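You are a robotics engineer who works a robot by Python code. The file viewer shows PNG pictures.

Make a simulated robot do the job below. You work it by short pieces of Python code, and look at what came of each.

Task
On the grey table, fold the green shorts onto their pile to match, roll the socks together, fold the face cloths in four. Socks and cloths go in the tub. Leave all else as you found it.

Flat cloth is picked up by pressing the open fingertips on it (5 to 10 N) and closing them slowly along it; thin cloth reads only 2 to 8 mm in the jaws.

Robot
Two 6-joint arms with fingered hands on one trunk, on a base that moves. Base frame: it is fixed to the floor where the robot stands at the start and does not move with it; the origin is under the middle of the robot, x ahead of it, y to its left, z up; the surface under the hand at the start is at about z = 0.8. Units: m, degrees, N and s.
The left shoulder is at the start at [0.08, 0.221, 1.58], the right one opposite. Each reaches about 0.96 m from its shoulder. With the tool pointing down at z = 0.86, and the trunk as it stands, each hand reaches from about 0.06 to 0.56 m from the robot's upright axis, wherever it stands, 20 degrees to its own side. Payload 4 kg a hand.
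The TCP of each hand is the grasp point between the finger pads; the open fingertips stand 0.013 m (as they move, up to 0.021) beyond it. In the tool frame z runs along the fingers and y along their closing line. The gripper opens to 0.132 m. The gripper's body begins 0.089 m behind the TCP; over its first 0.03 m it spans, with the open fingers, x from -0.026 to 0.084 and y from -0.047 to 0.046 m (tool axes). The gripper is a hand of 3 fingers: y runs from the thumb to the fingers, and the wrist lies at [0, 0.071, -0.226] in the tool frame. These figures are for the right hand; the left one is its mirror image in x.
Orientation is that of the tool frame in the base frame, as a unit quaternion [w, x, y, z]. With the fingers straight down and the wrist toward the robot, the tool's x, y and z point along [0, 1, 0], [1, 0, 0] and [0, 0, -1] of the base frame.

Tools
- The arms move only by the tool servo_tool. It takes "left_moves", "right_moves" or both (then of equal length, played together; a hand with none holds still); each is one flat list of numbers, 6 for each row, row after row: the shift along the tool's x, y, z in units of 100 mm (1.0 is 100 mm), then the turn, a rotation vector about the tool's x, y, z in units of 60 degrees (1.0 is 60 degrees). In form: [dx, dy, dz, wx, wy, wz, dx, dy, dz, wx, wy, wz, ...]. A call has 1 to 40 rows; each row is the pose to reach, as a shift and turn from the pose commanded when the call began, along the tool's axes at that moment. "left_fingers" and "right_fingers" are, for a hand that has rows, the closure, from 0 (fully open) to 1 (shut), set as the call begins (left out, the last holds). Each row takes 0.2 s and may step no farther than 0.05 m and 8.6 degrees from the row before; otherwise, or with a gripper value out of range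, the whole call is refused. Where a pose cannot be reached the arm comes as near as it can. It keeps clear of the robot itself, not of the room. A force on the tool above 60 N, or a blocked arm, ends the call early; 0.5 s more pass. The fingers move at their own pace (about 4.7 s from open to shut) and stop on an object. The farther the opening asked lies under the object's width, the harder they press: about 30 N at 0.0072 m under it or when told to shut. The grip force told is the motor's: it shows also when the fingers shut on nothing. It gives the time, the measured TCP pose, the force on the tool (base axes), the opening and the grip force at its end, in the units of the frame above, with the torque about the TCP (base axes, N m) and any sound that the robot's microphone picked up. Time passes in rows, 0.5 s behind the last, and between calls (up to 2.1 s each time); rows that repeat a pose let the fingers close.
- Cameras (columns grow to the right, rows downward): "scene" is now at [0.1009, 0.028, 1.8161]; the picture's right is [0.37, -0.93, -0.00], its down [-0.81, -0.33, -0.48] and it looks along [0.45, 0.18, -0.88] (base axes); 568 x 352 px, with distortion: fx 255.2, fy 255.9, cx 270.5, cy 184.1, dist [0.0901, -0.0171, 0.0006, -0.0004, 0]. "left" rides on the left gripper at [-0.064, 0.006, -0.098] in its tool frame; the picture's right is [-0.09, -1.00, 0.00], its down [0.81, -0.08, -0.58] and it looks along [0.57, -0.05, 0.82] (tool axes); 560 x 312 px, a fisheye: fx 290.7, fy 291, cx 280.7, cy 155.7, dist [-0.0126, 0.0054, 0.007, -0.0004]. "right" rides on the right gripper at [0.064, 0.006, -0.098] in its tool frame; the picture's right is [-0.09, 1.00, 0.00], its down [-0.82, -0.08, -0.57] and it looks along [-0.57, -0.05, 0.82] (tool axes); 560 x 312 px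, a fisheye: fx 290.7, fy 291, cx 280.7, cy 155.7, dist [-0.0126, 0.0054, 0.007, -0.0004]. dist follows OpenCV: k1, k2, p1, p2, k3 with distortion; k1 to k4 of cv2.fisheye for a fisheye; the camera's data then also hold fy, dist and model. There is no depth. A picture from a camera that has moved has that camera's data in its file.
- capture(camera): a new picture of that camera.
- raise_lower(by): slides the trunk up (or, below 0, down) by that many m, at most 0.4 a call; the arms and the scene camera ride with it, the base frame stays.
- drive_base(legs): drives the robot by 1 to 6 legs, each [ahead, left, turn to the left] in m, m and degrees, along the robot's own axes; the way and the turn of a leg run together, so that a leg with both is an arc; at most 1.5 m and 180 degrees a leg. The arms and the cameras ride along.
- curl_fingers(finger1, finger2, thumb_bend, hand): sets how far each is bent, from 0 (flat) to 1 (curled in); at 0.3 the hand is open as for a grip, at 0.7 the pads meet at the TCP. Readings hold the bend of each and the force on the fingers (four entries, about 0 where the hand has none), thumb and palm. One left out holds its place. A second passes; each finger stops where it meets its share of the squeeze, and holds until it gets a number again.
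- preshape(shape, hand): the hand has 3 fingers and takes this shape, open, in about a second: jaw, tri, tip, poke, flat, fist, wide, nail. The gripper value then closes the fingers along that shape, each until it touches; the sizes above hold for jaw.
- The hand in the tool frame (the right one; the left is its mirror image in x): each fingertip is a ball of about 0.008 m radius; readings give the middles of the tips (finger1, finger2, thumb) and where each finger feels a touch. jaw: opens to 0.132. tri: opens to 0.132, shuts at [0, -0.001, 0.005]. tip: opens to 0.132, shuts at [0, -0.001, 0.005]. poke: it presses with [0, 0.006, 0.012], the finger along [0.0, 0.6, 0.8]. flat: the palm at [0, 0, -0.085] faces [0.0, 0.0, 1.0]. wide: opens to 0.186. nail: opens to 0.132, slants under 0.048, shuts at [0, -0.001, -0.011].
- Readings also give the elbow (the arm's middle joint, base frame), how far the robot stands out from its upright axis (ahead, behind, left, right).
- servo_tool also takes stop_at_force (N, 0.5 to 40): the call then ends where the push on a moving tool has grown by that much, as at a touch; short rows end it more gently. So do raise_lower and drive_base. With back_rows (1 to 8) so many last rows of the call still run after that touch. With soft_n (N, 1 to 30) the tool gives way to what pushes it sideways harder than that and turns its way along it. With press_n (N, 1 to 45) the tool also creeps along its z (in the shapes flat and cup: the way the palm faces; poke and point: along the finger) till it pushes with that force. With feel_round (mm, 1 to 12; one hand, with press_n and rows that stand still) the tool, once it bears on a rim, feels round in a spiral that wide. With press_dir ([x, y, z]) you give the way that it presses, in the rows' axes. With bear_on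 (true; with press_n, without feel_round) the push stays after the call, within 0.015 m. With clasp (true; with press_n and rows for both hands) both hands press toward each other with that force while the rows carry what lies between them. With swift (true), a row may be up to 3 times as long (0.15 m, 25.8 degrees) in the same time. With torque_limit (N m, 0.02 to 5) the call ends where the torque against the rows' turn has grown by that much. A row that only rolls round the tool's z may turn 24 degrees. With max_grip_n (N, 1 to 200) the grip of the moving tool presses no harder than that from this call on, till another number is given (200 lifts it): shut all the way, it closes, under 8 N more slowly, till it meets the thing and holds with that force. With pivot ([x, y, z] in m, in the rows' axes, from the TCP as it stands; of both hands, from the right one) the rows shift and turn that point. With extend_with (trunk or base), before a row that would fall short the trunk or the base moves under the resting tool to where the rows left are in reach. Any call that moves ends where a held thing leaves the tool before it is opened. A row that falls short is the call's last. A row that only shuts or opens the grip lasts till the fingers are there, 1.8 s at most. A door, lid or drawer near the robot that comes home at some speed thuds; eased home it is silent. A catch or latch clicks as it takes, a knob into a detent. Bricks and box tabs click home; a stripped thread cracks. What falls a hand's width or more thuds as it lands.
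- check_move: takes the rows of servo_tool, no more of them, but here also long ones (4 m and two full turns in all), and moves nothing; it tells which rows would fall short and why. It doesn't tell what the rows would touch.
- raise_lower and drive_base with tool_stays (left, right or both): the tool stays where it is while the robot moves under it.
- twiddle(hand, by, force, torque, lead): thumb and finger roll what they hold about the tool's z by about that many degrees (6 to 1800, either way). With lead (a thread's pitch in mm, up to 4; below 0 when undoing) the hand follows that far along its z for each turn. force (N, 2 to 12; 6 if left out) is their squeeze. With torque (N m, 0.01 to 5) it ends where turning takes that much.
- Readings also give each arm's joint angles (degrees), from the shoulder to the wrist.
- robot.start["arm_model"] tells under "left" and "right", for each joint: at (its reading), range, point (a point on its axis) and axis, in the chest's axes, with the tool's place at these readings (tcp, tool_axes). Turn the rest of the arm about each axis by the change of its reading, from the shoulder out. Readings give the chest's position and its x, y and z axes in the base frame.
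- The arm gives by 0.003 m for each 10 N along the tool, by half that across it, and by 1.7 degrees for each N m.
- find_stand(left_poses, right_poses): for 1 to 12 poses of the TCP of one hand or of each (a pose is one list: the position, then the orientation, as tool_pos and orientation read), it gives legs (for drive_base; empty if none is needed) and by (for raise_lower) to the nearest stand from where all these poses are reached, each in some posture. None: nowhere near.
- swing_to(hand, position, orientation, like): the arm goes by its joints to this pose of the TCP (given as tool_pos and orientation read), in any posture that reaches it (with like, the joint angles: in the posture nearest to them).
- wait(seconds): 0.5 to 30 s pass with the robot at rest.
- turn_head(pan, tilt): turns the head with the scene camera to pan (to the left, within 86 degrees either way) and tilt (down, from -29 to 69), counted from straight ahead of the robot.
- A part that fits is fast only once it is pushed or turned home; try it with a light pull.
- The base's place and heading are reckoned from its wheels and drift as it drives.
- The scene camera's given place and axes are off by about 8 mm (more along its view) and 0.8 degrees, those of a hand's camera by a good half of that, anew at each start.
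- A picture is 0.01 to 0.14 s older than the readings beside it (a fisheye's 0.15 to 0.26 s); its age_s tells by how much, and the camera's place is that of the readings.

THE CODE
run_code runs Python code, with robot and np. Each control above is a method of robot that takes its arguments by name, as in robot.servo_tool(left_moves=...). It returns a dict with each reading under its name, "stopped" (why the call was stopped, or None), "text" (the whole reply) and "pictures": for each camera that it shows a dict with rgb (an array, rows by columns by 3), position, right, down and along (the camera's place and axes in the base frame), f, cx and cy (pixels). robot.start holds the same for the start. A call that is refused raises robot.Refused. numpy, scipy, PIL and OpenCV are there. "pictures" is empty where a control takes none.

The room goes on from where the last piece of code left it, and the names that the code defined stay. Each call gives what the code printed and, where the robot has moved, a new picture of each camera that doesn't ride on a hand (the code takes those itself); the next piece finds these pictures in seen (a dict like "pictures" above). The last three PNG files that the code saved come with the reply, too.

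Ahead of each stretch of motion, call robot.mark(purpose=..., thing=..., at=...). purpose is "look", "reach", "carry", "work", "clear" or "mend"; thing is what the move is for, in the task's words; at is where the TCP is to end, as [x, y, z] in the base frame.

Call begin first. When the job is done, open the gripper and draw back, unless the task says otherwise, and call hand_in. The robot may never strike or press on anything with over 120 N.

Request:
begin()

```text
The code runs in /workdir/runs/start0.
t: 0.0
left_tool_pos: [0.4685, 0.4111, 0.899]
left_orientation: [-0.001, 0.707, 0.707, 0.001]
left_ft_force: [0.0, 0.0, 0.0]
left_wrist_torque: [0.0, 0.0, 0.0]
left_gripper_width: 0.1319
left_gripper_force: 0.0
left_shape: jaw
left_bend: [0.3, 0.3, 0.3]
left_finger forces: [0.0, 0.1, 0.0, 0.0, 0.0, 0.1]
left_fingertips: [[-0.0116, 0.0741, 0.0054], [0.0119, 0.0739, 0.0051], [-0.0003, -0.0748, 0.0038]]
left_joint angles: [22.5, 21.0, 0.0, 55.5, -15.6, -113.3, -23.8]
left_elbow: [0.237, 0.286, 1.243]
right_tool_pos: [0.5612, -0.0792, 0.9495]
right_orientation: [0.0, 0.707, 0.707, -0.001]
right_ft_force: [0.0, 0.0, 0.0]
right_wrist_torque: [0.0, 0.0, 0.0]
right_gripper_width: 0.1319
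right_gripper_force: 0.0
right_shape: jaw
right_bend: [0.3, 0.3, 0.3]
right_finger forces: [0.0, 0.0, 0.1, 0.0, 0.1, 0.0]
right_fingertips: [[0.0123, 0.0739, 0.005], [-0.0127, 0.074, 0.0053], [0.0004, -0.0749, 0.0039]]
right_joint angles: [-14.4, 34.2, 0.0, 42.8, 10.2, -115.7, 15.5]
right_elbow: [0.314, -0.161, 1.291]
trunk travel left (down, up): [-0.833, 0.007]
robot x, y, heading: [0.0019, 0.0003, -0.2]
stands out: [0.69, 0.29, 0.46, 0.31]
chest position: [0.0047, 0.0014, 1.5799]
chest axes: [[1.0, 0.0, -0.003], [0.0, 1.0, -0.0009], [0.003, 0.0009, 1.0]]
head pan, tilt: [22.0, 60.9]
at 0 s; pictures: scene
```

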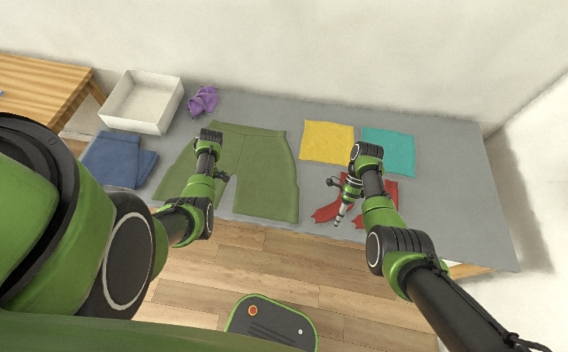

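```python
import numpy as np, cv2
from PIL import Image
print(robot.start.keys())
for k,v in robot.start.items():
    if k not in('pictures','text'): print(k,v)
P=robot.start['pictures']
for k,p in P.items():
    print(k,{a:b for a,b in p.items() if a!='rgb'})
def save(p,name,s=3,crop=None):
    im=p['rgb']
    if crop: im=im[crop[1]:crop[3],crop[0]:crop[2]]
    Image.fromarray(cv2.resize(im,None,fx=s,fy=s,interpolation=cv2.INTER_CUBIC)).save(name)
save(P['scene'],'s.png')
l=robot.capture(camera='left'); r=robot.capture(camera='right')
print(l.keys())
save(l['pictures']['left'],'l.png',2);save(r['pictures']['right'],'r.png',2)
```

```text
dict_keys(['stopped', 'text', 't', 'left_tool_pos', 'left_orientation', 'left_ft_force', 'left_wrist_torque', 'left_gripper_width', 'left_gripper_force', 'left_shape', 'left_bend', 'left_finger forces', 'left_fingertips', 'left_joint angles', 'left_elbow', 'right_tool_pos', 'right_orientation', 'right_ft_force', 'right_wrist_torque', 'right_gripper_width', 'right_gripper_force', 'right_shape', 'right_bend', 'right_finger forces', 'right_fingertips', 'right_joint angles', 'right_elbow', 'trunk travel left (down, up)', 'robot x, y, heading', 'stands out', 'chest position', 'chest axes', 'head pan, tilt', 'pictures', 'arm_model'])
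stopped None
t 0.0
left_tool_pos [0.4685, 0.4111, 0.899]
left_orientation [-0.001, 0.707, 0.707, 0.001]
left_ft_force [0.0, 0.0, 0.0]
left_wrist_torque [0.0, 0.0, 0.0]
left_gripper_width 0.1319
left_gripper_force 0.0
left_shape jaw
left_bend [0.3, 0.3, 0.3]
left_finger forces [0.0, 0.1, 0.0, 0.0, 0.0, 0.1]
left_fingertips [[-0.0116, 0.0741, 0.0054], [0.0119, 0.0739, 0.0051], [-0.0003, -0.0748, 0.0038]]
left_joint angles [22.5, 21.0, 0.0, 55.5, -15.6, -113.3, -23.8]
left_elbow [0.237, 0.286, 1.243]
right_tool_pos [0.5612, -0.0792, 0.9495]
right_orientation [0.0, 0.707, 0.707, -0.001]
right_ft_force [0.0, 0.0, 0.0]
right_wrist_torque [0.0, 0.0, 0.0]
right_gripper_width 0.1319
right_gripper_force 0.0
right_shape jaw
right_bend [0.3, 0.3, 0.3]
right_finger forces [0.0, 0.0, 0.1, 0.0, 0.1, 0.0]
right_fingertips [[0.0123, 0.0739, 0.005], [-0.0127, 0.074, 0.0053], [0.0004, -0.0749, 0.0039]]
right_joint angles [-14.4, 34.2, 0.0, 42.8, 10.2, -115.7, 15.5]
right_elbow [0.314, -0.161, 1.291]
trunk travel left (down, up) [-0.833, 0.007]
robot x, y, heading [0.0019, 0.0003, -0.2]
stands out [0.69, 0.29, 0.46, 0.31]
chest position [0.0047, 0.0014, 1.5799]
chest axes [[1.0, 0.0, -0.003], [0.0, 1.0, -0.0009], [0.003, 0.0009, 1.0]]
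head pan, tilt [22.0, 60.9]
arm_model {'left': {'at': [22.52, 20.97, 0.0, 55.52, -15.58, -113.25, -23.84], 'range': [[-107.0, 107.0], [-66.0, 124.0], [0.0, 0.0], [2.0, 147.0], [-164.0, 164.0], [-115.0, 115.0], [-172.0, 172.0]], 'point': [[0.075, 0.2194, 0.1042], [0.0753, 0.2194, 0.0006], [0.1128, 0.235, -0.1044], [0.233, 0.2847, -0.3355], [0.3233, 0.3221, -0.3976], [0.5324, 0.4088, -0.4513], [0.4877, 0.409, -0.5052]], 'axis': [[-0.003, -0.0009, 1.0], [0.383, -0.9238, 0.0003], [0.0, 0.0, 0.0], [0.383, -0.9238, 0.0003], [-0.8989, -0.3726, 0.2305], [0.3117, -0.9136, -0.2611], [0.6377, -0.0025, 0.7702]], 'slides': [False, False, False, False, False, False, False], 'tcp': [0.4632, 0.4096, -0.6773], 'tool_axes': [[-0.0005, 1.0, 0.0036], [1.0, 0.0004, 0.0066], [0.0066, 0.0036, -1.0]]}, 'right': {'at': [-14.39, 34.15, 0.0, 42.82, 10.17, -115.65, 15.54], 'range': [[-107.0, 107.0], [-66.0, 124.0], [0.0, 0.0], [2.0, 147.0], [-164.0, 164.0], [-115.0, 115.0], [-172.0, 172.0]], 'point': [[0.075, -0.2223, 0.1038], [0.0753, -0.2222, 0.0002], [0.1368, -0.2064, -0.0927], [0.3105, -0.1618, -0.2881], [0.4057, -0.1374, -0.3494], [0.6253, -0.081, -0.4012], [0.5805, -0.081, -0.455]], 'axis': [[0.003, 0.0009, -1.0], [0.2486, -0.9686, -0.0001], [0.0, 0.0, 0.0], [0.2486, -0.9686, -0.0001], [0.9443, 0.2424, -0.2224], [0.2067, -0.9631, -0.1722], [-0.6396, 0.0002, -0.7687]], 'slides': [False, False, False, False, False, False, False], 'tcp': [0.5555, -0.0809, -0.6271], 'tool_axes': [[-0.0007, 1.0, 0.0008], [1.0, 0.0007, 0.0042], [0.0042, 0.0008, -1.0]]}}
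scene {'position': array([0.1009, 0.028 , 1.8161]), 'right': array([ 3.740e-01, -9.274e-01, -3.000e-04]), 'down': array([-0.812 , -0.3274, -0.4831]), 'along': array([ 0.448 ,  0.181 , -0.8755]), 'f': 255.2, 'cx': 270.5, 'cy': 184.1, 'fy': 255.9, 'dist': array([ 0.0901, -0.0171,  0.0006, -0.0004,  0.    ]), 'model': 'radial', 'age_s': 0.017}
right {'position': array([ 0.5682, -0.0147,  1.0478]), 'right': array([ 0.9958, -0.0921, -0.0013]), 'down': array([-0.0745, -0.8138,  0.5764]), 'along': array([-0.0541, -0.5738, -0.8171]), 'f': 290.7, 'cx': 280.7, 'cy': 155.7, 'fy': 291.0, 'dist': array([-0.0126,  0.0054,  0.007 , -0.0004]), 'model': 'fisheye', 'age_s': 0.154}
left {'position': array([0.4752, 0.3471, 0.9975]), 'right': array([-0.9957, -0.0927, -0.001 ]), 'down': array([-0.0764,  0.8138,  0.5761]), 'along': array([-0.0525,  0.5737, -0.8174]), 'f': 290.7, 'cx': 280.7, 'cy': 155.7, 'fy': 291.0, 'dist': array([-0.0126,  0.0054,  0.007 , -0.0004]), 'model': 'fisheye', 'age_s': 0.205}
dict_keys(['stopped', 'text', 'taken', 'pictures'])
at 0 s; pictures: s.png, l.png, r.png
```

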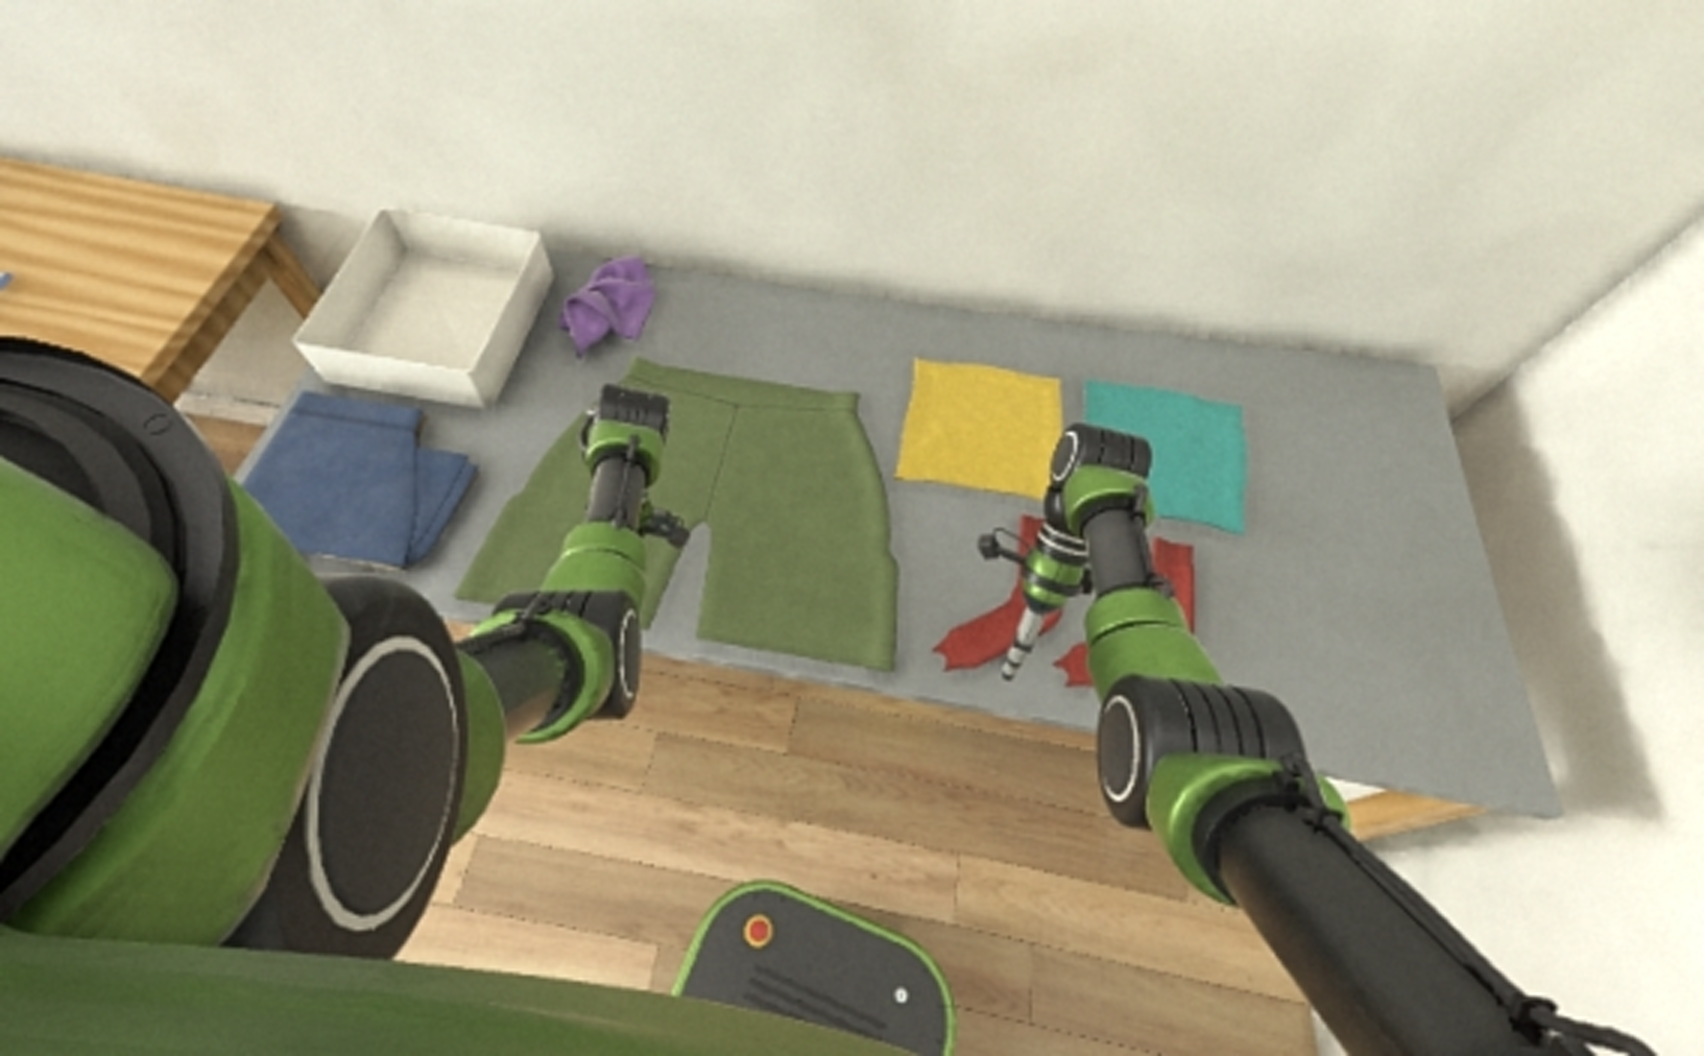

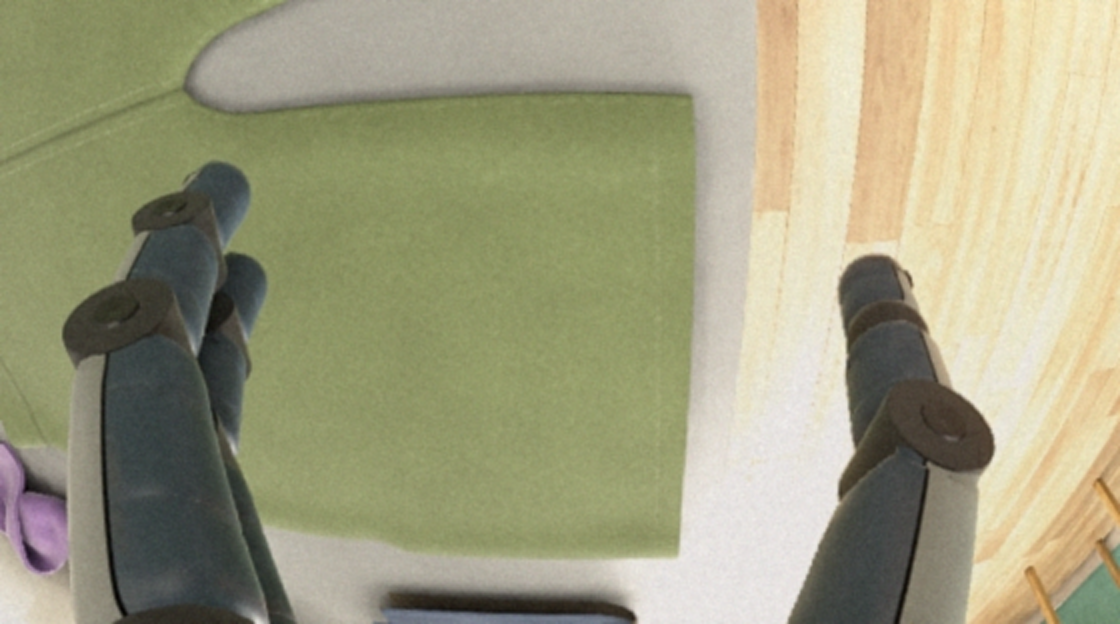

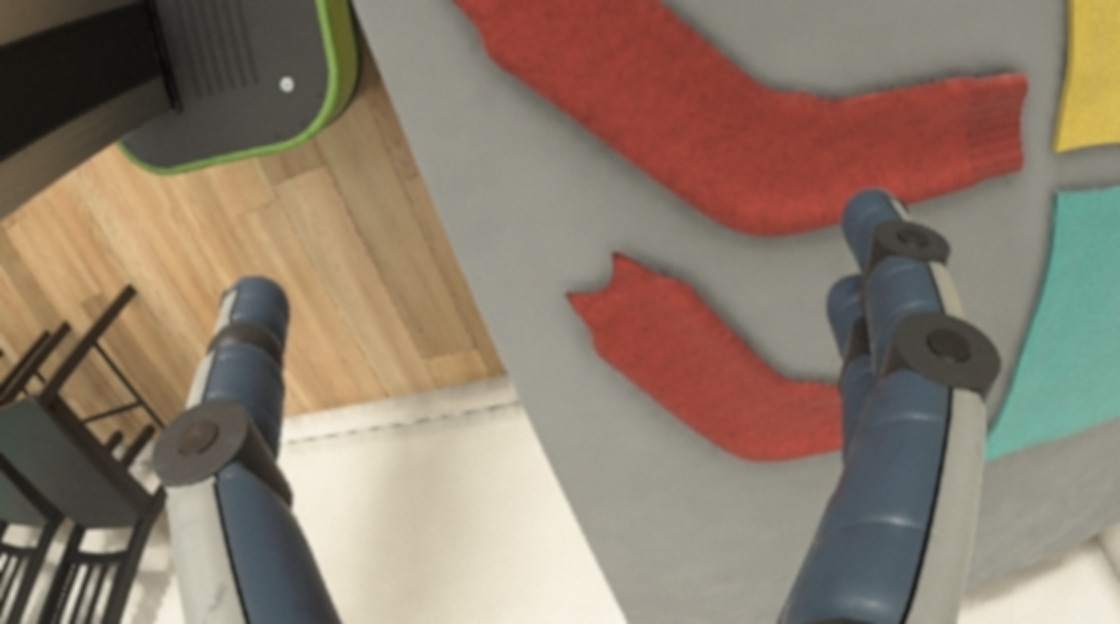

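```python
from scipy.spatial.transform import Rotation as Rot
def Kd(p):
    return np.array([[p['f'],0,p['cx']],[0,p.get('fy',p['f']),p['cy']],[0,0,1.]]),np.array(p['dist'],float)
def Rc(p): return np.array([p['right'],p['down'],p['along']],float)
def proj(p,X):
    X=np.asarray(X,float).reshape(-1,3); c=(X-p['position'])@Rc(p).T
    K,d=Kd(p)
    if p['model']=='fisheye':
        r=np.hypot(c[:,0],c[:,1])+1e-12; th=np.arctan2(r,c[:,2])
        td=th*(1+d[0]*th**2+d[1]*th**4+d[2]*th**6+d[3]*th**8)
        u=np.stack([K[0,0]*td*c[:,0]/r+K[0,2],K[1,1]*td*c[:,1]/r+K[1,2]],1)
        u[th>1.4]=-1e4
    else:
        z=np.maximum(c[:,2],1e-6);x=c[:,0]/z;y=c[:,1]/z;r2=x*x+y*y
        k=1+d[0]*r2+d[1]*r2**2+d[4]*r2**3
        xd=x*k+2*d[2]*x*y+d[3]*(r2+2*x*x);yd=y*k+d[2]*(r2+2*y*y)+2*d[3]*x*y
        u=np.stack([K[0,0]*xd+K[0,2],K[1,1]*yd+K[1,2]],1)
        u[(r2>3.5)|(c[:,2]<=0)]=-1e4
    return u
def ray(p,uv):
    K,d=Kd(p); uv=np.asarray(uv,float).reshape(-1,1,2)
    if p['model']=='fisheye': n=cv2.fisheye.undistortPoints(uv,K,d[:4])
    else: n=cv2.undistortPointsIter(uv,K,d,None,None,(3,100,1e-9))
    n=n.reshape(-1,2); v=np.c_[n,np.ones(len(n))]@Rc(p)
    return v/np.linalg.norm(v,axis=1,keepdims=True)
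def unproj(p,uv,z=0.8):
    v=ray(p,uv); t=(z-p['position'][2])/v[:,2]
    return p['position']+v*t[:,None]
def top(p,name,xr=(0.2,1.2),yr=(-0.8,1.1),z=0.8,ppm=900,grid=0.1,ang=0,marks=None,gain=1):
    # picture: up = +x, left = +y (in frame turned by ang)
    H=int((xr[1]-xr[0])*ppm);W=int((yr[1]-yr[0])*ppm)
    xs=xr[1]-np.arange(H)/ppm; ys=yr[1]-np.arange(W)/ppm
    Y,X=np.meshgrid(ys,xs); a=np.radians(ang)
    Xb=np.cos(a)*X-np.sin(a)*Y; Yb=np.sin(a)*X+np.cos(a)*Y
    u=proj(p,np.stack([Xb.ravel(),Yb.ravel(),np.full(X.size,z)],1)).astype(np.float32).reshape(H,W,2)
    im=cv2.remap(np.ascontiguousarray(p['rgb']),u[...,0].copy(),u[...,1].copy(),cv2.INTER_CUBIC)
    if gain!=1: im=np.clip(im*float(gain),0,255).astype(np.uint8)
    raw=im.copy()
    if grid:
        ov=im.copy()
        for x in np.arange(np.ceil(xr[0]/grid-1e-6),xr[1]/grid+1e-6)*grid:
            r=int(round((xr[1]-x)*ppm)); cv2.line(ov,(0,r),(W,r),(0,0,0),1); cv2.putText(im,'%.2f'%x,(2,r-2),0,0.45,(255,0,255),1);cv2.putText(ov,'%.2f'%x,(2,r-2),0,0.45,(255,0,255),1)
        for y in np.arange(np.ceil(yr[0]/grid-1e-6),yr[1]/grid+1e-6)*grid:
            c=int(round((yr[1]-y)*ppm)); cv2.line(ov,(c,0),(c,H),(0,0,0),1); cv2.putText(im,'%.2f'%y,(c+2,12),0,0.45,(255,0,255),1);cv2.putText(ov,'%.2f'%y,(c+2,12),0,0.45,(255,0,255),1)
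        im=cv2.addWeighted(im,0.75,ov,0.25,0)
    if marks is not None:
        for m in marks: cv2.circle(im,(int((yr[1]-m[1])*ppm),int((xr[1]-m[0])*ppm)),4,(255,0,0),1)
    if name: Image.fromarray(im).save(name)
    return raw
S0=P['scene'];L0=P['left'];R0=P['right']
e=unproj(S0,np.array([[660,652],[1090,730],[1555,815],[1438,368],[1000,320],[660,265],[305,365]])/3-0.33)
print(e)
top(S0,'t.png',xr=(0.1,1.4),yr=(-0.9,1.3),ppm=750)
top(L0,'tl.png',xr=(0.2,0.9),yr=(0.2,1.0),ppm=1000)
top(R0,'tr.png',xr=(0.3,0.9),yr=(-0.6,0.2),ppm=1000)
```

```text
[[ 0.39370646  0.3780381   0.8       ]
 [ 0.51098603 -0.20331797  0.8       ]
 [ 0.62289077 -0.72735619  0.8       ]
 [ 1.33098247 -0.58979266  0.8       ]
 [ 1.18897601  0.10435899  0.8       ]
 [ 1.08561857  0.73406279  0.8       ]
 [ 0.6367135   1.16327828  0.8       ]]
at 0 s; pictures: t.png, tl.png, tr.png
```

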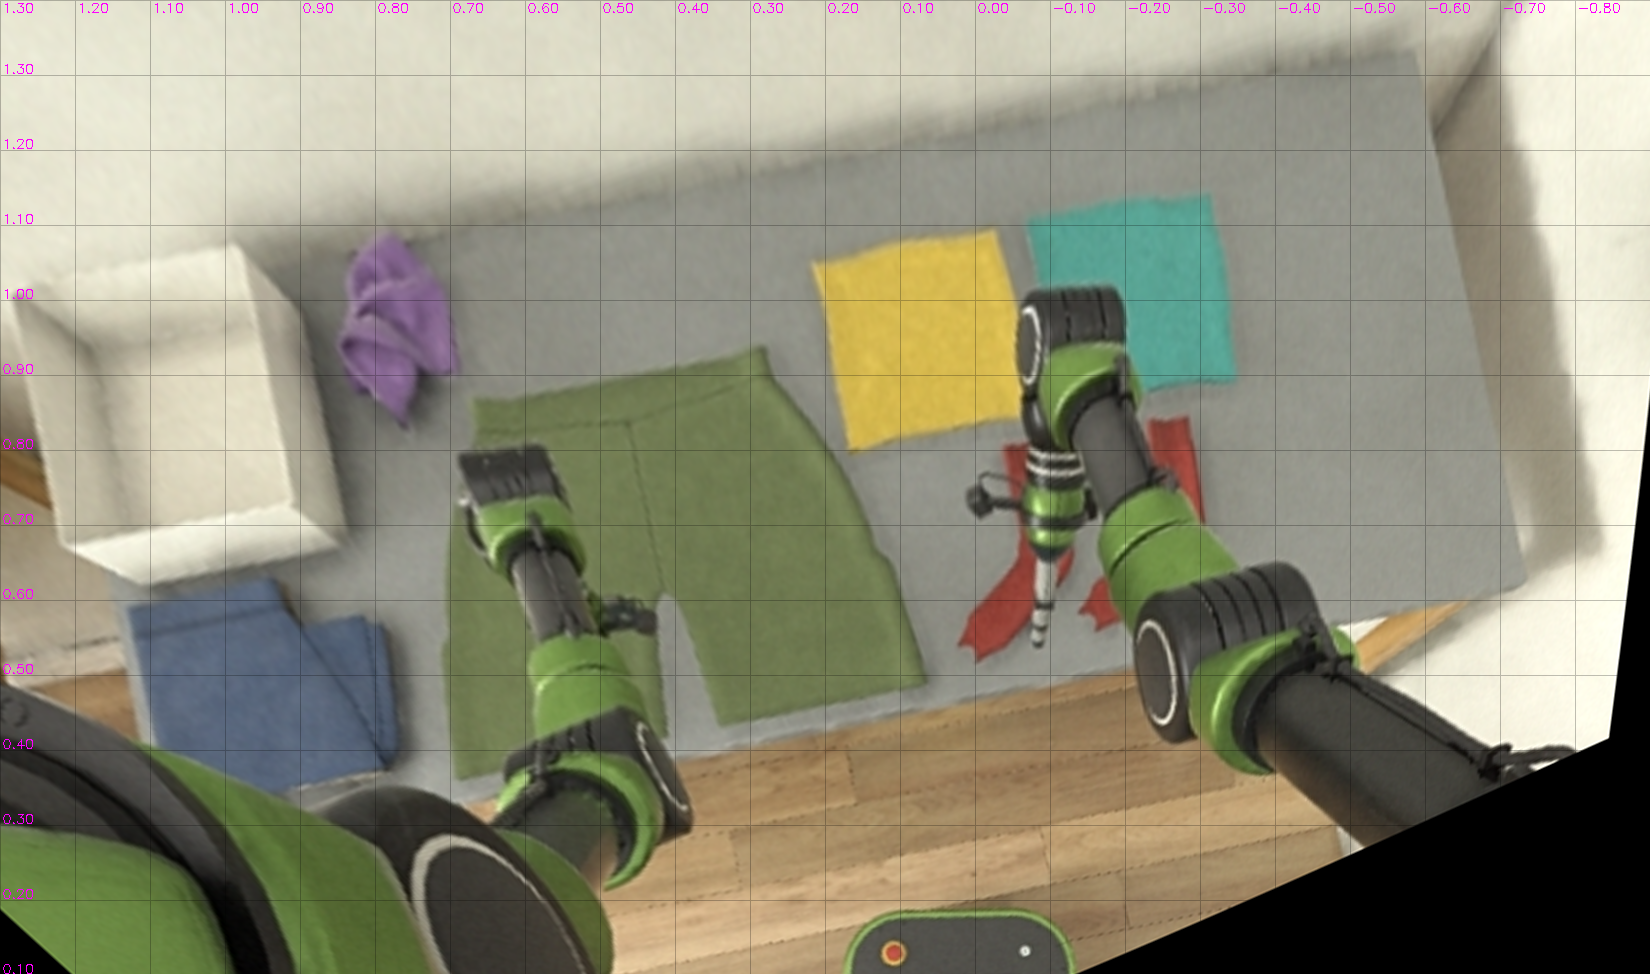

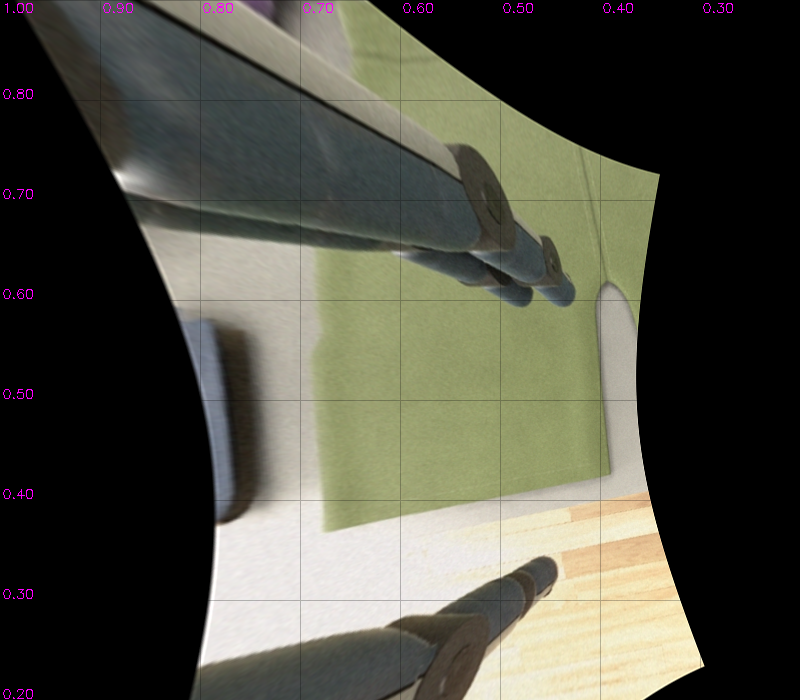

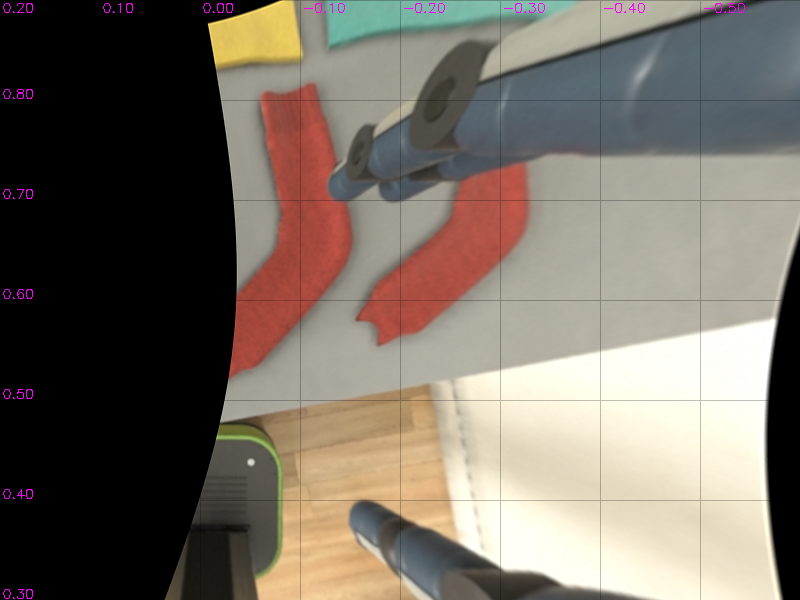

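```python
save(S0,'a.png',9,(65,115,185,205))
save(S0,'b.png',12,(165,70,245,130))
AM=robot.start['arm_model']
def fk(hand,q,full=False):
    m=AM[hand]; d=np.radians(np.array(q,float)-np.array(m['at']))
    R=np.eye(3);t=np.zeros(3);pts=[]
    for i in range(7):
        a=np.array(m['axis'][i]);p=np.array(m['point'][i])
        pts.append(R@p+t)
        if np.linalg.norm(a)<0.5: continue
        Ri=Rot.from_rotvec(a/np.linalg.norm(a)*d[i]).as_matrix()
        t=t+R@(p-Ri@p);R=R@Ri
    pos=R@np.array(m['tcp'])+t; Rt=R@np.array(m['tool_axes']).T
    return (pos,Rt,pts) if full else (pos,Rt)
from scipy.optimize import least_squares
IDX=[0,1,3,4,5,6]
def ik(hand,pos,Rt,q0):
    rg=np.array(AM[hand]['range'])[IDX]
    def f(x):
        q=np.zeros(7);q[IDX]=x;p,R=fk(hand,q)
        return np.r_[(p-pos),0.2*Rot.from_matrix(Rt.T@R).as_rotvec()]
    x0=np.clip(np.array(q0)[IDX],rg[:,0]+.01,rg[:,1]-.01)
    s=least_squares(f,x0,bounds=(rg[:,0],rg[:,1]),x_scale=50,max_nfev=40)
    q=np.zeros(7);q[IDX]=s.x
    return q,np.linalg.norm(s.fun)
def Rdown(yaw):
    # yaw: direction of tool y (thumb->fingers) in the xy plane, degrees
    a=np.radians(yaw);y=np.array([np.cos(a),np.sin(a),0]);z=np.array([0,0,-1.]);return np.c_[np.cross(y,z),y,z]
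print(Rdown(0))
for dz in (-0.77,-0.6,-0.5):
  print('dz',dz)
  for x in (0.2,0.35,0.5,0.65,0.75,0.85):
    q=AM['left']['at'];out=[]
    for sgn in (-1,1):
      q=AM['left']['at']
      for yaw in range(0,181,30):
        q,e=ik('left',np.array([x,0.22,dz]),Rdown(sgn*yaw),q)
        out.append('%d:%s'%(sgn*yaw,'ok' if e<0.002 else '--'))
    print(x,' '.join(out))
```

```text
[[-0.  1.  0.]
 [ 1.  0.  0.]
 [ 0.  0. -1.]]
dz -0.77
0.2 0:ok -30:ok -60:ok -90:ok -120:ok -150:ok -180:ok 0:ok 30:ok 60:ok 90:ok 120:ok 150:ok 180:ok
0.35 0:ok -30:ok -60:ok -90:ok -120:ok -150:ok -180:-- 0:ok 30:ok 60:ok 90:ok 120:ok 150:ok 180:--
0.5 0:-- -30:-- -60:ok -90:-- -120:-- -150:-- -180:-- 0:-- 30:-- 60:ok 90:ok 120:ok 150:ok 180:--
0.65 0:-- -30:-- -60:-- -90:-- -120:-- -150:-- -180:-- 0:-- 30:-- 60:-- 90:-- 120:-- 150:-- 180:--
0.75 0:-- -30:-- -60:-- -90:-- -120:-- -150:-- -180:-- 0:-- 30:-- 60:-- 90:-- 120:-- 150:-- 180:--
0.85 0:-- -30:-- -60:-- -90:-- -120:-- -150:-- -180:-- 0:-- 30:-- 60:-- 90:-- 120:-- 150:-- 180:--
dz -0.6
0.2 0:-- -30:-- -60:-- -90:ok -120:ok -150:ok -180:-- 0:-- 30:-- 60:-- 90:ok 120:ok 150:ok 180:--
0.35 0:-- -30:-- -60:-- -90:ok -120:ok -150:ok -180:-- 0:-- 30:-- 60:-- 90:ok 120:ok 150:ok 180:--
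0.5 0:-- -30:-- -60:-- -90:ok -120:ok -150:ok -180:-- 0:-- 30:-- 60:-- 90:ok 120:ok 150:ok 180:--
0.65 0:-- -30:-- -60:ok -90:-- -120:-- -150:-- -180:-- 0:-- 30:-- 60:ok 90:-- 120:-- 150:-- 180:--
0.75 0:-- -30:-- -60:-- -90:-- -120:-- -150:ok -180:-- 0:-- 30:-- 60:-- 90:-- 120:-- 150:ok 180:--
0.85 0:-- -30:-- -60:-- -90:-- -120:-- -150:-- -180:-- 0:-- 30:-- 60:-- 90:-- 120:-- 150:-- 180:--
dz -0.5
0.2 0:-- -30:-- -60:-- -90:-- -120:ok -150:ok -180:-- 0:-- 30:-- 60:-- 90:-- 120:ok 150:ok 180:--
0.35 0:-- -30:-- -60:-- -90:-- -120:ok -150:ok -180:-- 0:-- 30:-- 60:-- 90:-- 120:ok 150:ok 180:--
0.5 0:-- -30:-- -60:-- -90:ok -120:ok -150:ok -180:-- 0:-- 30:-- 60:-- 90:ok 120:ok 150:ok 180:--
0.65 0:-- -30:-- -60:-- -90:-- -120:-- -150:-- -180:-- 0:-- 30:-- 60:-- 90:-- 120:-- 150:-- 180:--
0.75 0:-- -30:-- -60:-- -90:-- -120:-- -150:-- -180:-- 0:-- 30:-- 60:-- 90:-- 120:-- 150:-- 180:--
0.85 0:-- -30:-- -60:-- -90:-- -120:-- -150:-- -180:-- 0:-- 30:-- 60:-- 90:-- 120:-- 150:-- 180:--
at 0 s; pictures: a.png, b.png
```

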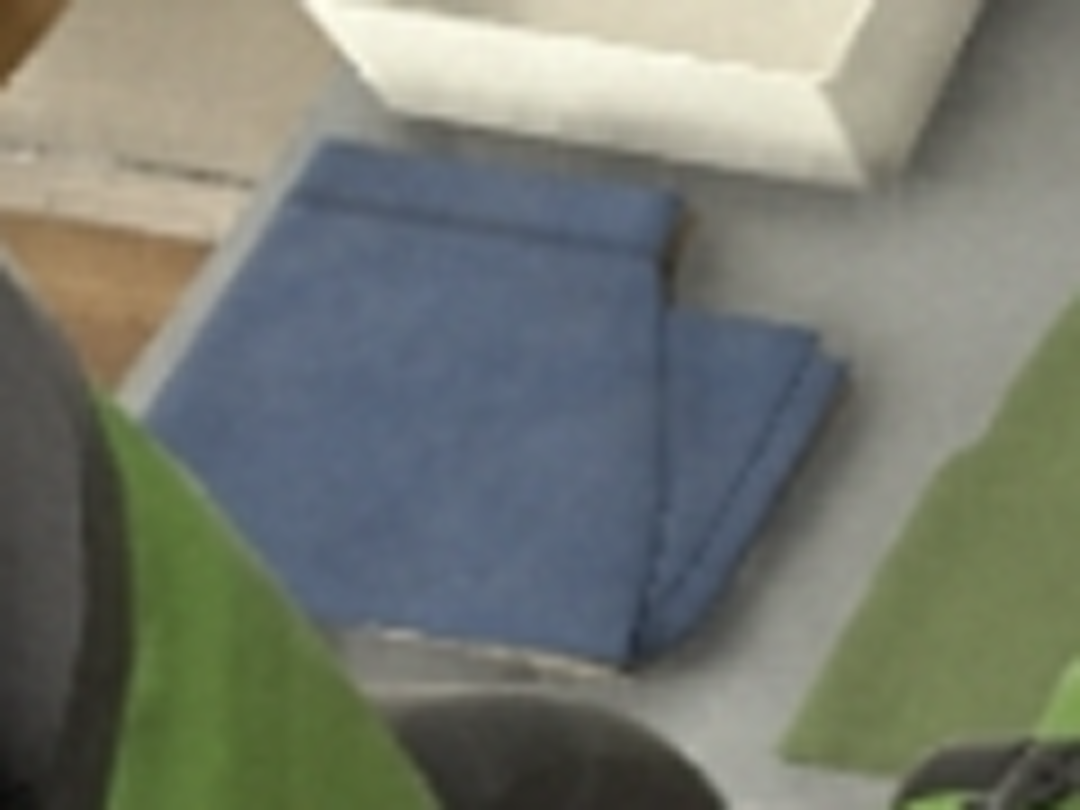

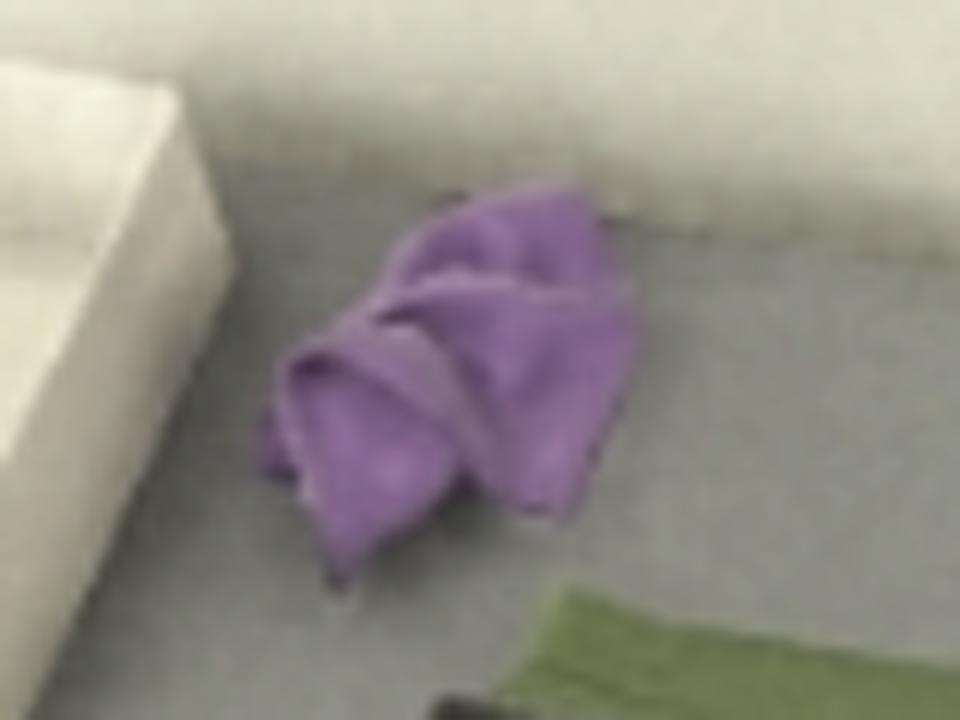

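```python
np.set_printoptions(precision=4,suppress=True,linewidth=160)
for h in('left','right'):
    p,R,pts=fk(h,np.zeros(7),True);print(h,p,'\n',R,'\n',np.array(pts))
    m=AM[h]
    for i in IDX:
        q=np.zeros(7);q[i]=10
        print(i,Rot.from_matrix(fk(h,q)[1]@R.T).as_rotvec()/np.radians(10))
```

```text
left [ 0.1689  0.2203 -0.9344] 
 [[ 0.      0.7641  0.6451]
 [ 1.     -0.0006  0.0006]
 [ 0.0008  0.6451 -0.7641]] 
 [[ 0.075   0.2194  0.1042]
 [ 0.0753  0.2194  0.0006]
 [ 0.0756  0.2196 -0.112 ]
 [ 0.1143  0.2198 -0.3743]
 [ 0.0768  0.2199 -0.4839]
 [ 0.0774  0.2201 -0.7165]
 [ 0.0776  0.2202 -0.7865]]
0 [-0.003  -0.0009  1.    ]
1 [-0.     -1.     -0.0009]
3 [-0.     -1.     -0.0009]
4 [-0.0031 -0.0009  1.    ]
5 [-0.0001 -1.     -0.0009]
6 [-0.003  -0.0008  1.    ]
right [ 0.1689 -0.2214 -0.9349] 
 [[-0.      0.7642  0.645 ]
 [ 1.     -0.0006  0.0007]
 [ 0.0009  0.645  -0.7642]] 
 [[ 0.075  -0.2223  0.1038]
 [ 0.0753 -0.2222  0.0002]
 [ 0.0757 -0.2221 -0.1123]
 [ 0.1144 -0.2219 -0.3747]
 [ 0.0768 -0.2218 -0.4843]
 [ 0.0774 -0.2216 -0.7168]
 [ 0.0776 -0.2215 -0.7869]]
0 [ 0.003   0.0009 -1.    ]
1 [ 0.0001 -1.     -0.0009]
3 [ 0.0001 -1.     -0.0009]
4 [ 0.003   0.0009 -1.    ]
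5 [ 0.0001 -1.     -0.0009]
6 [ 0.0029  0.0009 -1.    ]
at 0 s; pictures: none, as the robot has not moved
```

```python
def Rz(a): a=np.radians(a);c,s=np.cos(a),np.sin(a);return np.array([[c,-s,0],[s,c,0],[0,0,1.]])
def Ry(a): a=np.radians(a);c,s=np.cos(a),np.sin(a);return np.array([[c,0,s],[0,1,0],[-s,0,c]])
def Rx(a): a=np.radians(a);c,s=np.cos(a),np.sin(a);return np.array([[1,0,0],[0,c,-s],[0,s,c]])
RT0=np.array([[0,0.7661,0.6428],[1,0,0],[0,0.6428,-0.7661]])
WR=np.array([0,0.071,-0.2255])
E1=np.array([0.038,-0.375]);E2=np.array([-0.038,-0.342])
l1=np.linalg.norm(E1);l2=np.linalg.norm(E2);a1=np.arctan2(E1[0],-E1[1]);a2=np.arctan2(E2[0],-E2[1])
LIM=np.array([[-107,107],[-66,124],[2,147],[-164,164],[-115,115],[-172,172.]])
def aik(hand,pos,R):
    # pos,R in chest frame; returns list of (q6,margin,(S,E,W))
    sg=1 if hand=='left' else -1
    S=np.array([0.0753,0.2194 if sg>0 else -0.2222,0]);W=pos+R@WR;d=W-S;out=[]
    for flip in(0,1):
        yaw=np.degrees(np.arctan2(d[1],d[0]));r=np.hypot(d[0],d[1])
        if flip: yaw=(yaw+360)%360-180;r=-r
        if abs(yaw)>115: continue
        D=np.hypot(r,d[2]);c=(D*D-l1*l1-l2*l2)/(2*l1*l2)
        if abs(c)>1: continue
        b=np.arccos(c);th=np.arctan2(r,-d[2])-np.arctan2(l2*np.sin(b),l1+l2*np.cos(b))
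        q2=np.degrees(th-a1);q4=np.degrees(b+a1-a2)
        E=S+Rz(yaw)@np.array([l1*np.sin(th),0,-l1*np.cos(th)])
        M=(Rz(yaw)@Ry(-(q2+q4))).T@R@RT0.T
        for s in(1,-1):
            be=s*np.arccos(np.clip(M[2,2],-1,1))
            al=np.arctan2(s*M[1,2],s*M[0,2]);ga=np.arctan2(s*M[2,1],-s*M[2,0])
            q=np.array([sg*yaw,q2,q4,sg*np.degrees(al),-np.degrees(be),sg*np.degrees(ga)])
            out.append((q,np.min(np.minimum(q-LIM[:,0],LIM[:,1]-q)),(S,E,W)))
    return out
p,R=fk('right',AM['right']['at']);print(aik('right',p,R)[0][0],AM['right']['at'])
def segd(a,b,c,d):
    t=np.linspace(0,1,7)[:,None];A=a+(b-a)*t;B=c+(d-c)*t
    return np.min(np.linalg.norm(A[:,None]-B[None],axis=2))
def caps(hand,pos,R,sew):
    S,E,W=sew;sg=1 if hand=='right' else -1
    palm=pos+R@np.array([0,0,-0.12]);cam=pos+R@np.array([sg*0.07,0,-0.11])
    return [(S,E,0.065),(E,W,0.055),(W,palm,0.05),(palm,pos+R@np.array([0,0,-0.02]),0.035),(palm,cam,0.025)]
def armdist(cl,cr): return min(segd(a,b,c,d)-r-s for a,b,r in cl for c,d,s in cr)
def follow(hand,poses,stand,q0=None):
    # stand: (u,v,heading,chest z) in the same frame as poses. best continuous branch
    Rb=Rz(stand[2]);o=np.array([stand[0],stand[1],stand[3]])
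    tracks=None
    for pos,R in poses:
        pc=Rb.T@(pos-o);Rr=Rb.T@R;sol=aik(hand,pc,Rr)
        if not sol: return -99,None,None
        if tracks is None:
            if q0 is not None: sol=[min(sol,key=lambda s:np.abs(s[0]-q0).max())]
            tracks=[[s[1],[s[0]],[(pc,Rr,s[2])]] for s in sol]
        else:
            for t in tracks:
                s=min(sol,key=lambda s:np.abs(s[0]-t[1][-1]).max())
                j=np.abs(s[0]-t[1][-1]).max()
                t[0]=min(t[0],s[1],(70-j));t[1].append(s[0]);t[2].append((pc,Rr,s[2]))
    for t in tracks:
        Q=np.array(t[1]);t[0]=min(t[0],Q[:,2].min()-22,np.abs(Q[:,4]).min()-5)
    t=max(tracks,key=lambda t:t[0]);return t[0],np.array(t[1]),t[2]
def arc(A,B,yaw,axis,t0,t1,n=9,hs=0.85):
    out=[];A=np.array(A);B=np.array(B);r=np.linalg.norm(B-A)/2
    for s in np.linspace(0,1,n):
        a=np.pi*s;p=(A+B)/2-(B-A)/2*np.cos(a)+np.array([0,0,hs*r*np.sin(a)])
        out.append((p,Rot.from_rotvec(np.array(axis)*np.radians(t0+(t1-t0)*s)).as_matrix()@Rdown(yaw)))
    return out
import itertools,time
res=[];t0=time.time()
Wl=[0.95,0.465,0.81];Wr=[0.945,0.10,0.82];Hl=[0.53,0.58,0.81];Hr=[0.53,-0.015,0.82]
for u0,v0,ph,cz in itertools.product((0.24,0.3),np.arange(-0.1,0.7,0.1),(-45,-30,-15,0,15,30,45),(1.25,1.35,1.45)):
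  st=(u0,v0,ph,cz)
  for far,near in(('left','right'),('right','left')):
    if far=='left' and ph>0 or far=='right' and ph<0: continue
    F=[(follow(far,arc(Wl,Wr,y,[1,0,0],0,50),st),y) for y in(0,180,150,-150)]
    F=max(F,key=lambda f:f[0][0])
    if F[0][0]<0: continue
    N=[(follow(near,arc(Hl,Hr,y,[1,0,0],0,50),st),y) for y in(0,180,150,-150)]
    for n in N:
      if n[0][0]<0: continue
      d=min(armdist(caps(far,*a),caps(near,*b)) for a,b in zip(F[0][2],n[0][2]))
      res.append((round(min(F[0][0],n[0][0],d*200),1),np.round(st,2).tolist(),far,F[1],n[1],round(F[0][0]),round(n[0][0]),round(d,3)))
res.sort(key=lambda r:-r[0]);print(time.time()-t0)
for r in res[:25]:print(r)
```

```text
[ -14.3891   34.388    42.7279   10.1623 -115.6235   15.5287] [-14.39, 34.15, 0.0, 42.82, 10.17, -115.65, 15.54]
1.5036423206329346
at 0 s; pictures: none, as the robot has not moved
```

```python
def scan(t1,yawsF,yawsN,show=12,hs=0.8):
  res=[];bf=[];bn=[]
  for u0,v0,ph,cz in itertools.product((0.24,0.32),np.arange(-0.1,0.7,0.1),(-60,-45,-30,-15,0,15,30,45,60),(1.25,1.35,1.45)):
    st=(u0,v0,ph,cz)
    for far,near in(('left','right'),('right','left')):
      if far=='left' and ph>0 or far=='right' and ph<0: continue
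      F=[(follow(far,arc(Wl,Wr,y,[1,0,0],0,t1,hs=hs),st),y) for y in yawsF]
      F=max(F,key=lambda f:f[0][0]);bf.append((round(F[0][0]),np.round(st,2).tolist(),far,F[1]))
      if F[0][0]<0: continue
      N=[(follow(near,arc(Hl,Hr,y,[1,0,0],0,t1,hs=hs),st),y) for y in yawsN]
      for n in N:
        bn.append((round(n[0][0]),np.round(st,2).tolist(),near,n[1]))
        if n[0][0]<0: continue
        d=min(armdist(caps(far,*a),caps(near,*b)) for a,b in zip(F[0][2],n[0][2]))
        res.append((round(min(F[0][0],n[0][0],d*200),1),np.round(st,2).tolist(),far,F[1],n[1],round(F[0][0]),round(n[0][0]),round(d,3)))
  for L in(res,bf,bn):
    L.sort(key=lambda r:-r[0])
  print('t1',t1)
  for r in res[:show]:print(r)
  print(bf[:3],bn[:3])
for t1 in(0,30,50): scan(t1,(0,180,150,-150),(0,30,-30,180,150,-150),8)
```

```text
t1 0
[(25, [0.32, 0.3, -30.0, 1.45], 'left', -150), (25, [0.32, 0.3, 30.0, 1.45], 'right', 150), (25, [0.32, 0.6, 30.0, 1.45], 'right', -150)] [(-1, [0.24, 0.2, 60.0, 1.45], 'left', -150), (-2, [0.24, 0.2, 60.0, 1.35], 'left', -150), (-2, [0.32, 0.3, -45.0, 1.45], 'right', 150)]
t1 30
[(20, [0.32, 0.1, 60.0, 1.45], 'right', 150), (19, [0.24, 0.0, -45.0, 1.35], 'left', 150), (19, [0.24, 0.2, 45.0, 1.35], 'right', 150)] [(-3, [0.24, 0.3, -45.0, 1.35], 'right', 150), (-5, [0.24, 0.3, -60.0, 1.35], 'right', 150), (-7, [0.24, 0.2, 60.0, 1.25], 'left', -150)]
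t1 50
[(20, [0.24, 0.1, 60.0, 1.35], 'right', 150), (19, [0.32, -0.1, -30.0, 1.35], 'left', 150), (19, [0.32, 0.2, 30.0, 1.35], 'right', 150)] [(-12, [0.24, 0.3, -60.0, 1.25], 'right', 150), (-13, [0.24, 0.0, 60.0, 1.25], 'left', 150), (-13, [0.24, 0.1, 60.0, 1.25], 'left', 150)]
at 0 s; pictures: none, as the robot has not moved
```

```python
def arc2(A,B,y0,y1,t0,t1,n=9,hs=0.65,axis=(1,0,0),lean=0):
    out=[];A=np.array(A);B=np.array(B);r=np.linalg.norm(B-A)/2
    for s in np.linspace(0,1,n):
        a=np.pi*s;p=(A+B)/2-(B-A)/2*np.cos(a)+np.array([0,0,hs*r*np.sin(a)])
        out.append((p,Ry(-lean*np.sin(a))@Rot.from_rotvec(np.array(axis)*np.radians(t0+(t1-t0)*s)).as_matrix()@Rdown(y0+(y1-y0)*s)))
    return out
def scan2(t1,yaws,show=8):
  res=[]
  for u0,v0,ph,cz in itertools.product((0.2,0.28),np.arange(0.0,0.61,0.1),(-45,-30,-15,0,15,30,45),(1.3,1.4,1.5)):
    st=(u0,v0,ph,cz)
    for far,near in(('left','right'),('right','left')):
      if far=='left' and ph>0 or far=='right' and ph<0: continue
      F=[(follow(far,arc2(Wl,Wr,y,y,0,t1),st),y) for y in yaws]
      F=max(F,key=lambda f:f[0][0])
      if F[0][0]<0: continue
      N=[(follow(near,arc2(Hl,Hr,y,y,0,t1),st),y) for y in yaws]
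      for n in N:
        if n[0][0]<0: continue
        d=min(armdist(caps(far,*a),caps(near,*b)) for a,b in zip(F[0][2],n[0][2]))
        res.append((round(min(F[0][0],n[0][0],d*200),1),np.round(st,2).tolist(),far,F[1],n[1],round(F[0][0]),round(n[0][0]),round(d,3)))
  res.sort(key=lambda r:-r[0])
  print('t1',t1,yaws)
  for r in res[:show]:print(r)
for t1 in (30,50):
  scan2(t1,(90,-90));scan2(t1,(135,-135,45,-45));scan2(t1,(0,180,160,-160))
```

```text
t1 30 (90, -90)
t1 30 (135, -135, 45, -45)
t1 30 (0, 180, 160, -160)
t1 50 (90, -90)
t1 50 (135, -135, 45, -45)
t1 50 (0, 180, 160, -160)
at 0 s; pictures: none, as the robot has not moved
```

```python
np.set_printoptions(precision=3)
for st,h in(((0.24,0.3,0,1.45),'left'),((0.24,0.2,30,1.4),'left'),((0.24,0.3,-30,1.4),'right')):
  for y in(0,90,-90,135,-135,180):
    m,Q,_=follow(h,arc2(Hl,Hr,y,y,0,40,n=7),st)
    print(st,h,y,round(m));
    if Q is not None: print(np.round(Q.T).astype(int))
```

```text
(0.24, 0.3, 0, 1.45) left 0 -99
(0.24, 0.3, 0, 1.45) left 90 -99
(0.24, 0.3, 0, 1.45) left -90 -99
(0.24, 0.3, 0, 1.45) left 135 -99
(0.24, 0.3, 0, 1.45) left -135 -99
(0.24, 0.3, 0, 1.45) left 180 -99
(0.24, 0.2, 30, 1.4) left 0 -99
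(0.24, 0.2, 30, 1.4) left 90 -99
(0.24, 0.2, 30, 1.4) left -90 -99
(0.24, 0.2, 30, 1.4) left 135 -99
(0.24, 0.2, 30, 1.4) left -135 -99
(0.24, 0.2, 30, 1.4) left 180 -99
(0.24, 0.3, -30, 1.4) right 0 -99
(0.24, 0.3, -30, 1.4) right 90 -99
(0.24, 0.3, -30, 1.4) right -90 -12
[[ -83  -78  -66  -42  -13    4   10]
 [  29   20   10    1   -1    4   11]
 [  59   87  112  125  119   98   70]
 [  28   31   41   59   76   78   70]
 [ -57  -71  -85  -99 -115 -126 -127]
 [ 134  138  136  127  112   94   70]]
(0.24, 0.3, -30, 1.4) right 135 -99
(0.24, 0.3, -30, 1.4) right -135 -85
[[  92   96  108  -47  -14    6   13]
 [ -86 -103 -116   -5   -8   -3    3]
 [  62   91  117  133  129  109   83]
 [  28    6  -11   32   58   69   71]
 [ -18  -32  -51  -81  -93 -102 -103]
 [ -17    5   12  167  145  127  109]]
(0.24, 0.3, -30, 1.4) right 180 -100
[[ -93  -89  -79  -57  -22    3   11]
 [  33   23   10   -3  -11   -9   -5]
 [  51   84  114  135  136  119   96]
 [ -38  -31  -22   -3   26 -135 -127]
 [ -68  -80  -88  -87  -84   85   81]
 [-108 -120 -132 -147 -171  -14  -30]]
at 0 s; pictures: none, as the robot has not moved
```

```python
rng=np.random.default_rng(0)
def scan3(t1,yaws,N=2500,show=6):
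  res=[]
  for i in range(N):
    ph=rng.uniform(-80,80)
    st=(rng.uniform(0.1,0.34),rng.uniform(-0.3,0.45) if ph>0 else rng.uniform(0.1,0.9),ph,rng.uniform(1.15,1.55))
    far,near=('left','right') if ph<0 else ('right','left')
    F=[(follow(far,arc2(Wl,Wr,y,y,0,t1),st),y) for y in yaws]
    F=max(F,key=lambda f:f[0][0])
    if F[0][0]<0: continue
    Nn=[(follow(near,arc2(Hl,Hr,y,y,0,t1),st),y) for y in yaws]
    for n in Nn:
        if n[0][0]<-8: continue
        d=min(armdist(caps(far,*a),caps(near,*b)) for a,b in zip(F[0][2],n[0][2]))
        res.append((round(min(F[0][0],n[0][0],d*200),1),np.round(st,2).tolist(),far,F[1],n[1],round(F[0][0]),round(n[0][0]),round(d,3)))
  res.sort(key=lambda r:-r[0])
  print('t1',t1,yaws)
  for r in res[:show]:print(r)
t0=time.time()
for t1 in (40,):
  scan3(t1,(90,-90));scan3(t1,(135,-135,45,-45));scan3(t1,(0,180,160,-160))
print(time.time()-t0)
```

```text
t1 40 (90, -90)
(np.float64(-8.2), [0.33, 0.26, -58.4, 1.47], 'left', 90, -90, 6, -8, np.float64(-0.041))
(np.float64(-9.4), [0.34, -0.12, 78.17, 1.25], 'right', -90, -90, 20, -5, np.float64(-0.047))
(np.float64(-13.5), [0.27, 0.24, -41.73, 1.43], 'left', 90, -90, 7, -5, np.float64(-0.067))
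(np.float64(-13.8), [0.32, 0.16, 62.24, 1.49], 'right', -90, 90, 4, -7, np.float64(-0.069))
(np.float64(-17.7), [0.3, 0.14, -11.61, 1.36], 'left', 90, -90, 1, -4, np.float64(-0.089))
(np.float64(-20.3), [0.23, -0.06, 79.41, 1.17], 'right', -90, -90, 12, -5, np.float64(-0.102))
t1 40 (135, -135, 45, -45)
(np.float64(-11.7), [0.28, 0.26, -54.1, 1.32], 'left', 135, 135, 8, -8, np.float64(-0.058))
(np.float64(-12.7), [0.29, 0.03, 63.33, 1.33], 'right', 135, -135, 7, -7, np.float64(-0.064))
(np.float64(-12.8), [0.29, 0.1, 67.94, 1.38], 'right', 135, 135, 14, -7, np.float64(-0.064))
(np.float64(-13.0), [0.26, 0.07, 63.71, 1.32], 'right', 135, -135, 7, -5, np.float64(-0.065))
(np.float64(-13.2), [0.28, 0.15, 54.51, 1.34], 'right', 135, 135, 10, -8, np.float64(-0.066))
(np.float64(-13.3), [0.25, 0.08, 62.65, 1.29], 'right', 135, 135, 4, -8, np.float64(-0.067))
t1 40 (0, 180, 160, -160)
(np.float64(-8.8), [0.3, -0.14, 67.33, 1.2], 'right', -160, 180, 6, -4, np.float64(-0.044))
(np.float64(-11.9), [0.33, -0.12, 76.51, 1.19], 'right', 180, 180, 10, -6, np.float64(-0.06))
(np.float64(-14.3), [0.27, 0.04, 73.66, 1.25], 'right', 160, 160, 10, -6, np.float64(-0.071))
(np.float64(-14.3), [0.29, -0.08, 72.94, 1.19], 'right', 180, 180, 13, -6, np.float64(-0.072))
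(np.float64(-14.5), [0.3, -0.02, 77.63, 1.22], 'right', 180, 160, 6, -8, np.float64(-0.072))
(np.float64(-14.9), [0.21, 0.38, -57.48, 1.23], 'left', -160, 160, 6, -5, np.float64(-0.075))
21.99098038673401
at 0 s; pictures: none, as the robot has not moved
```

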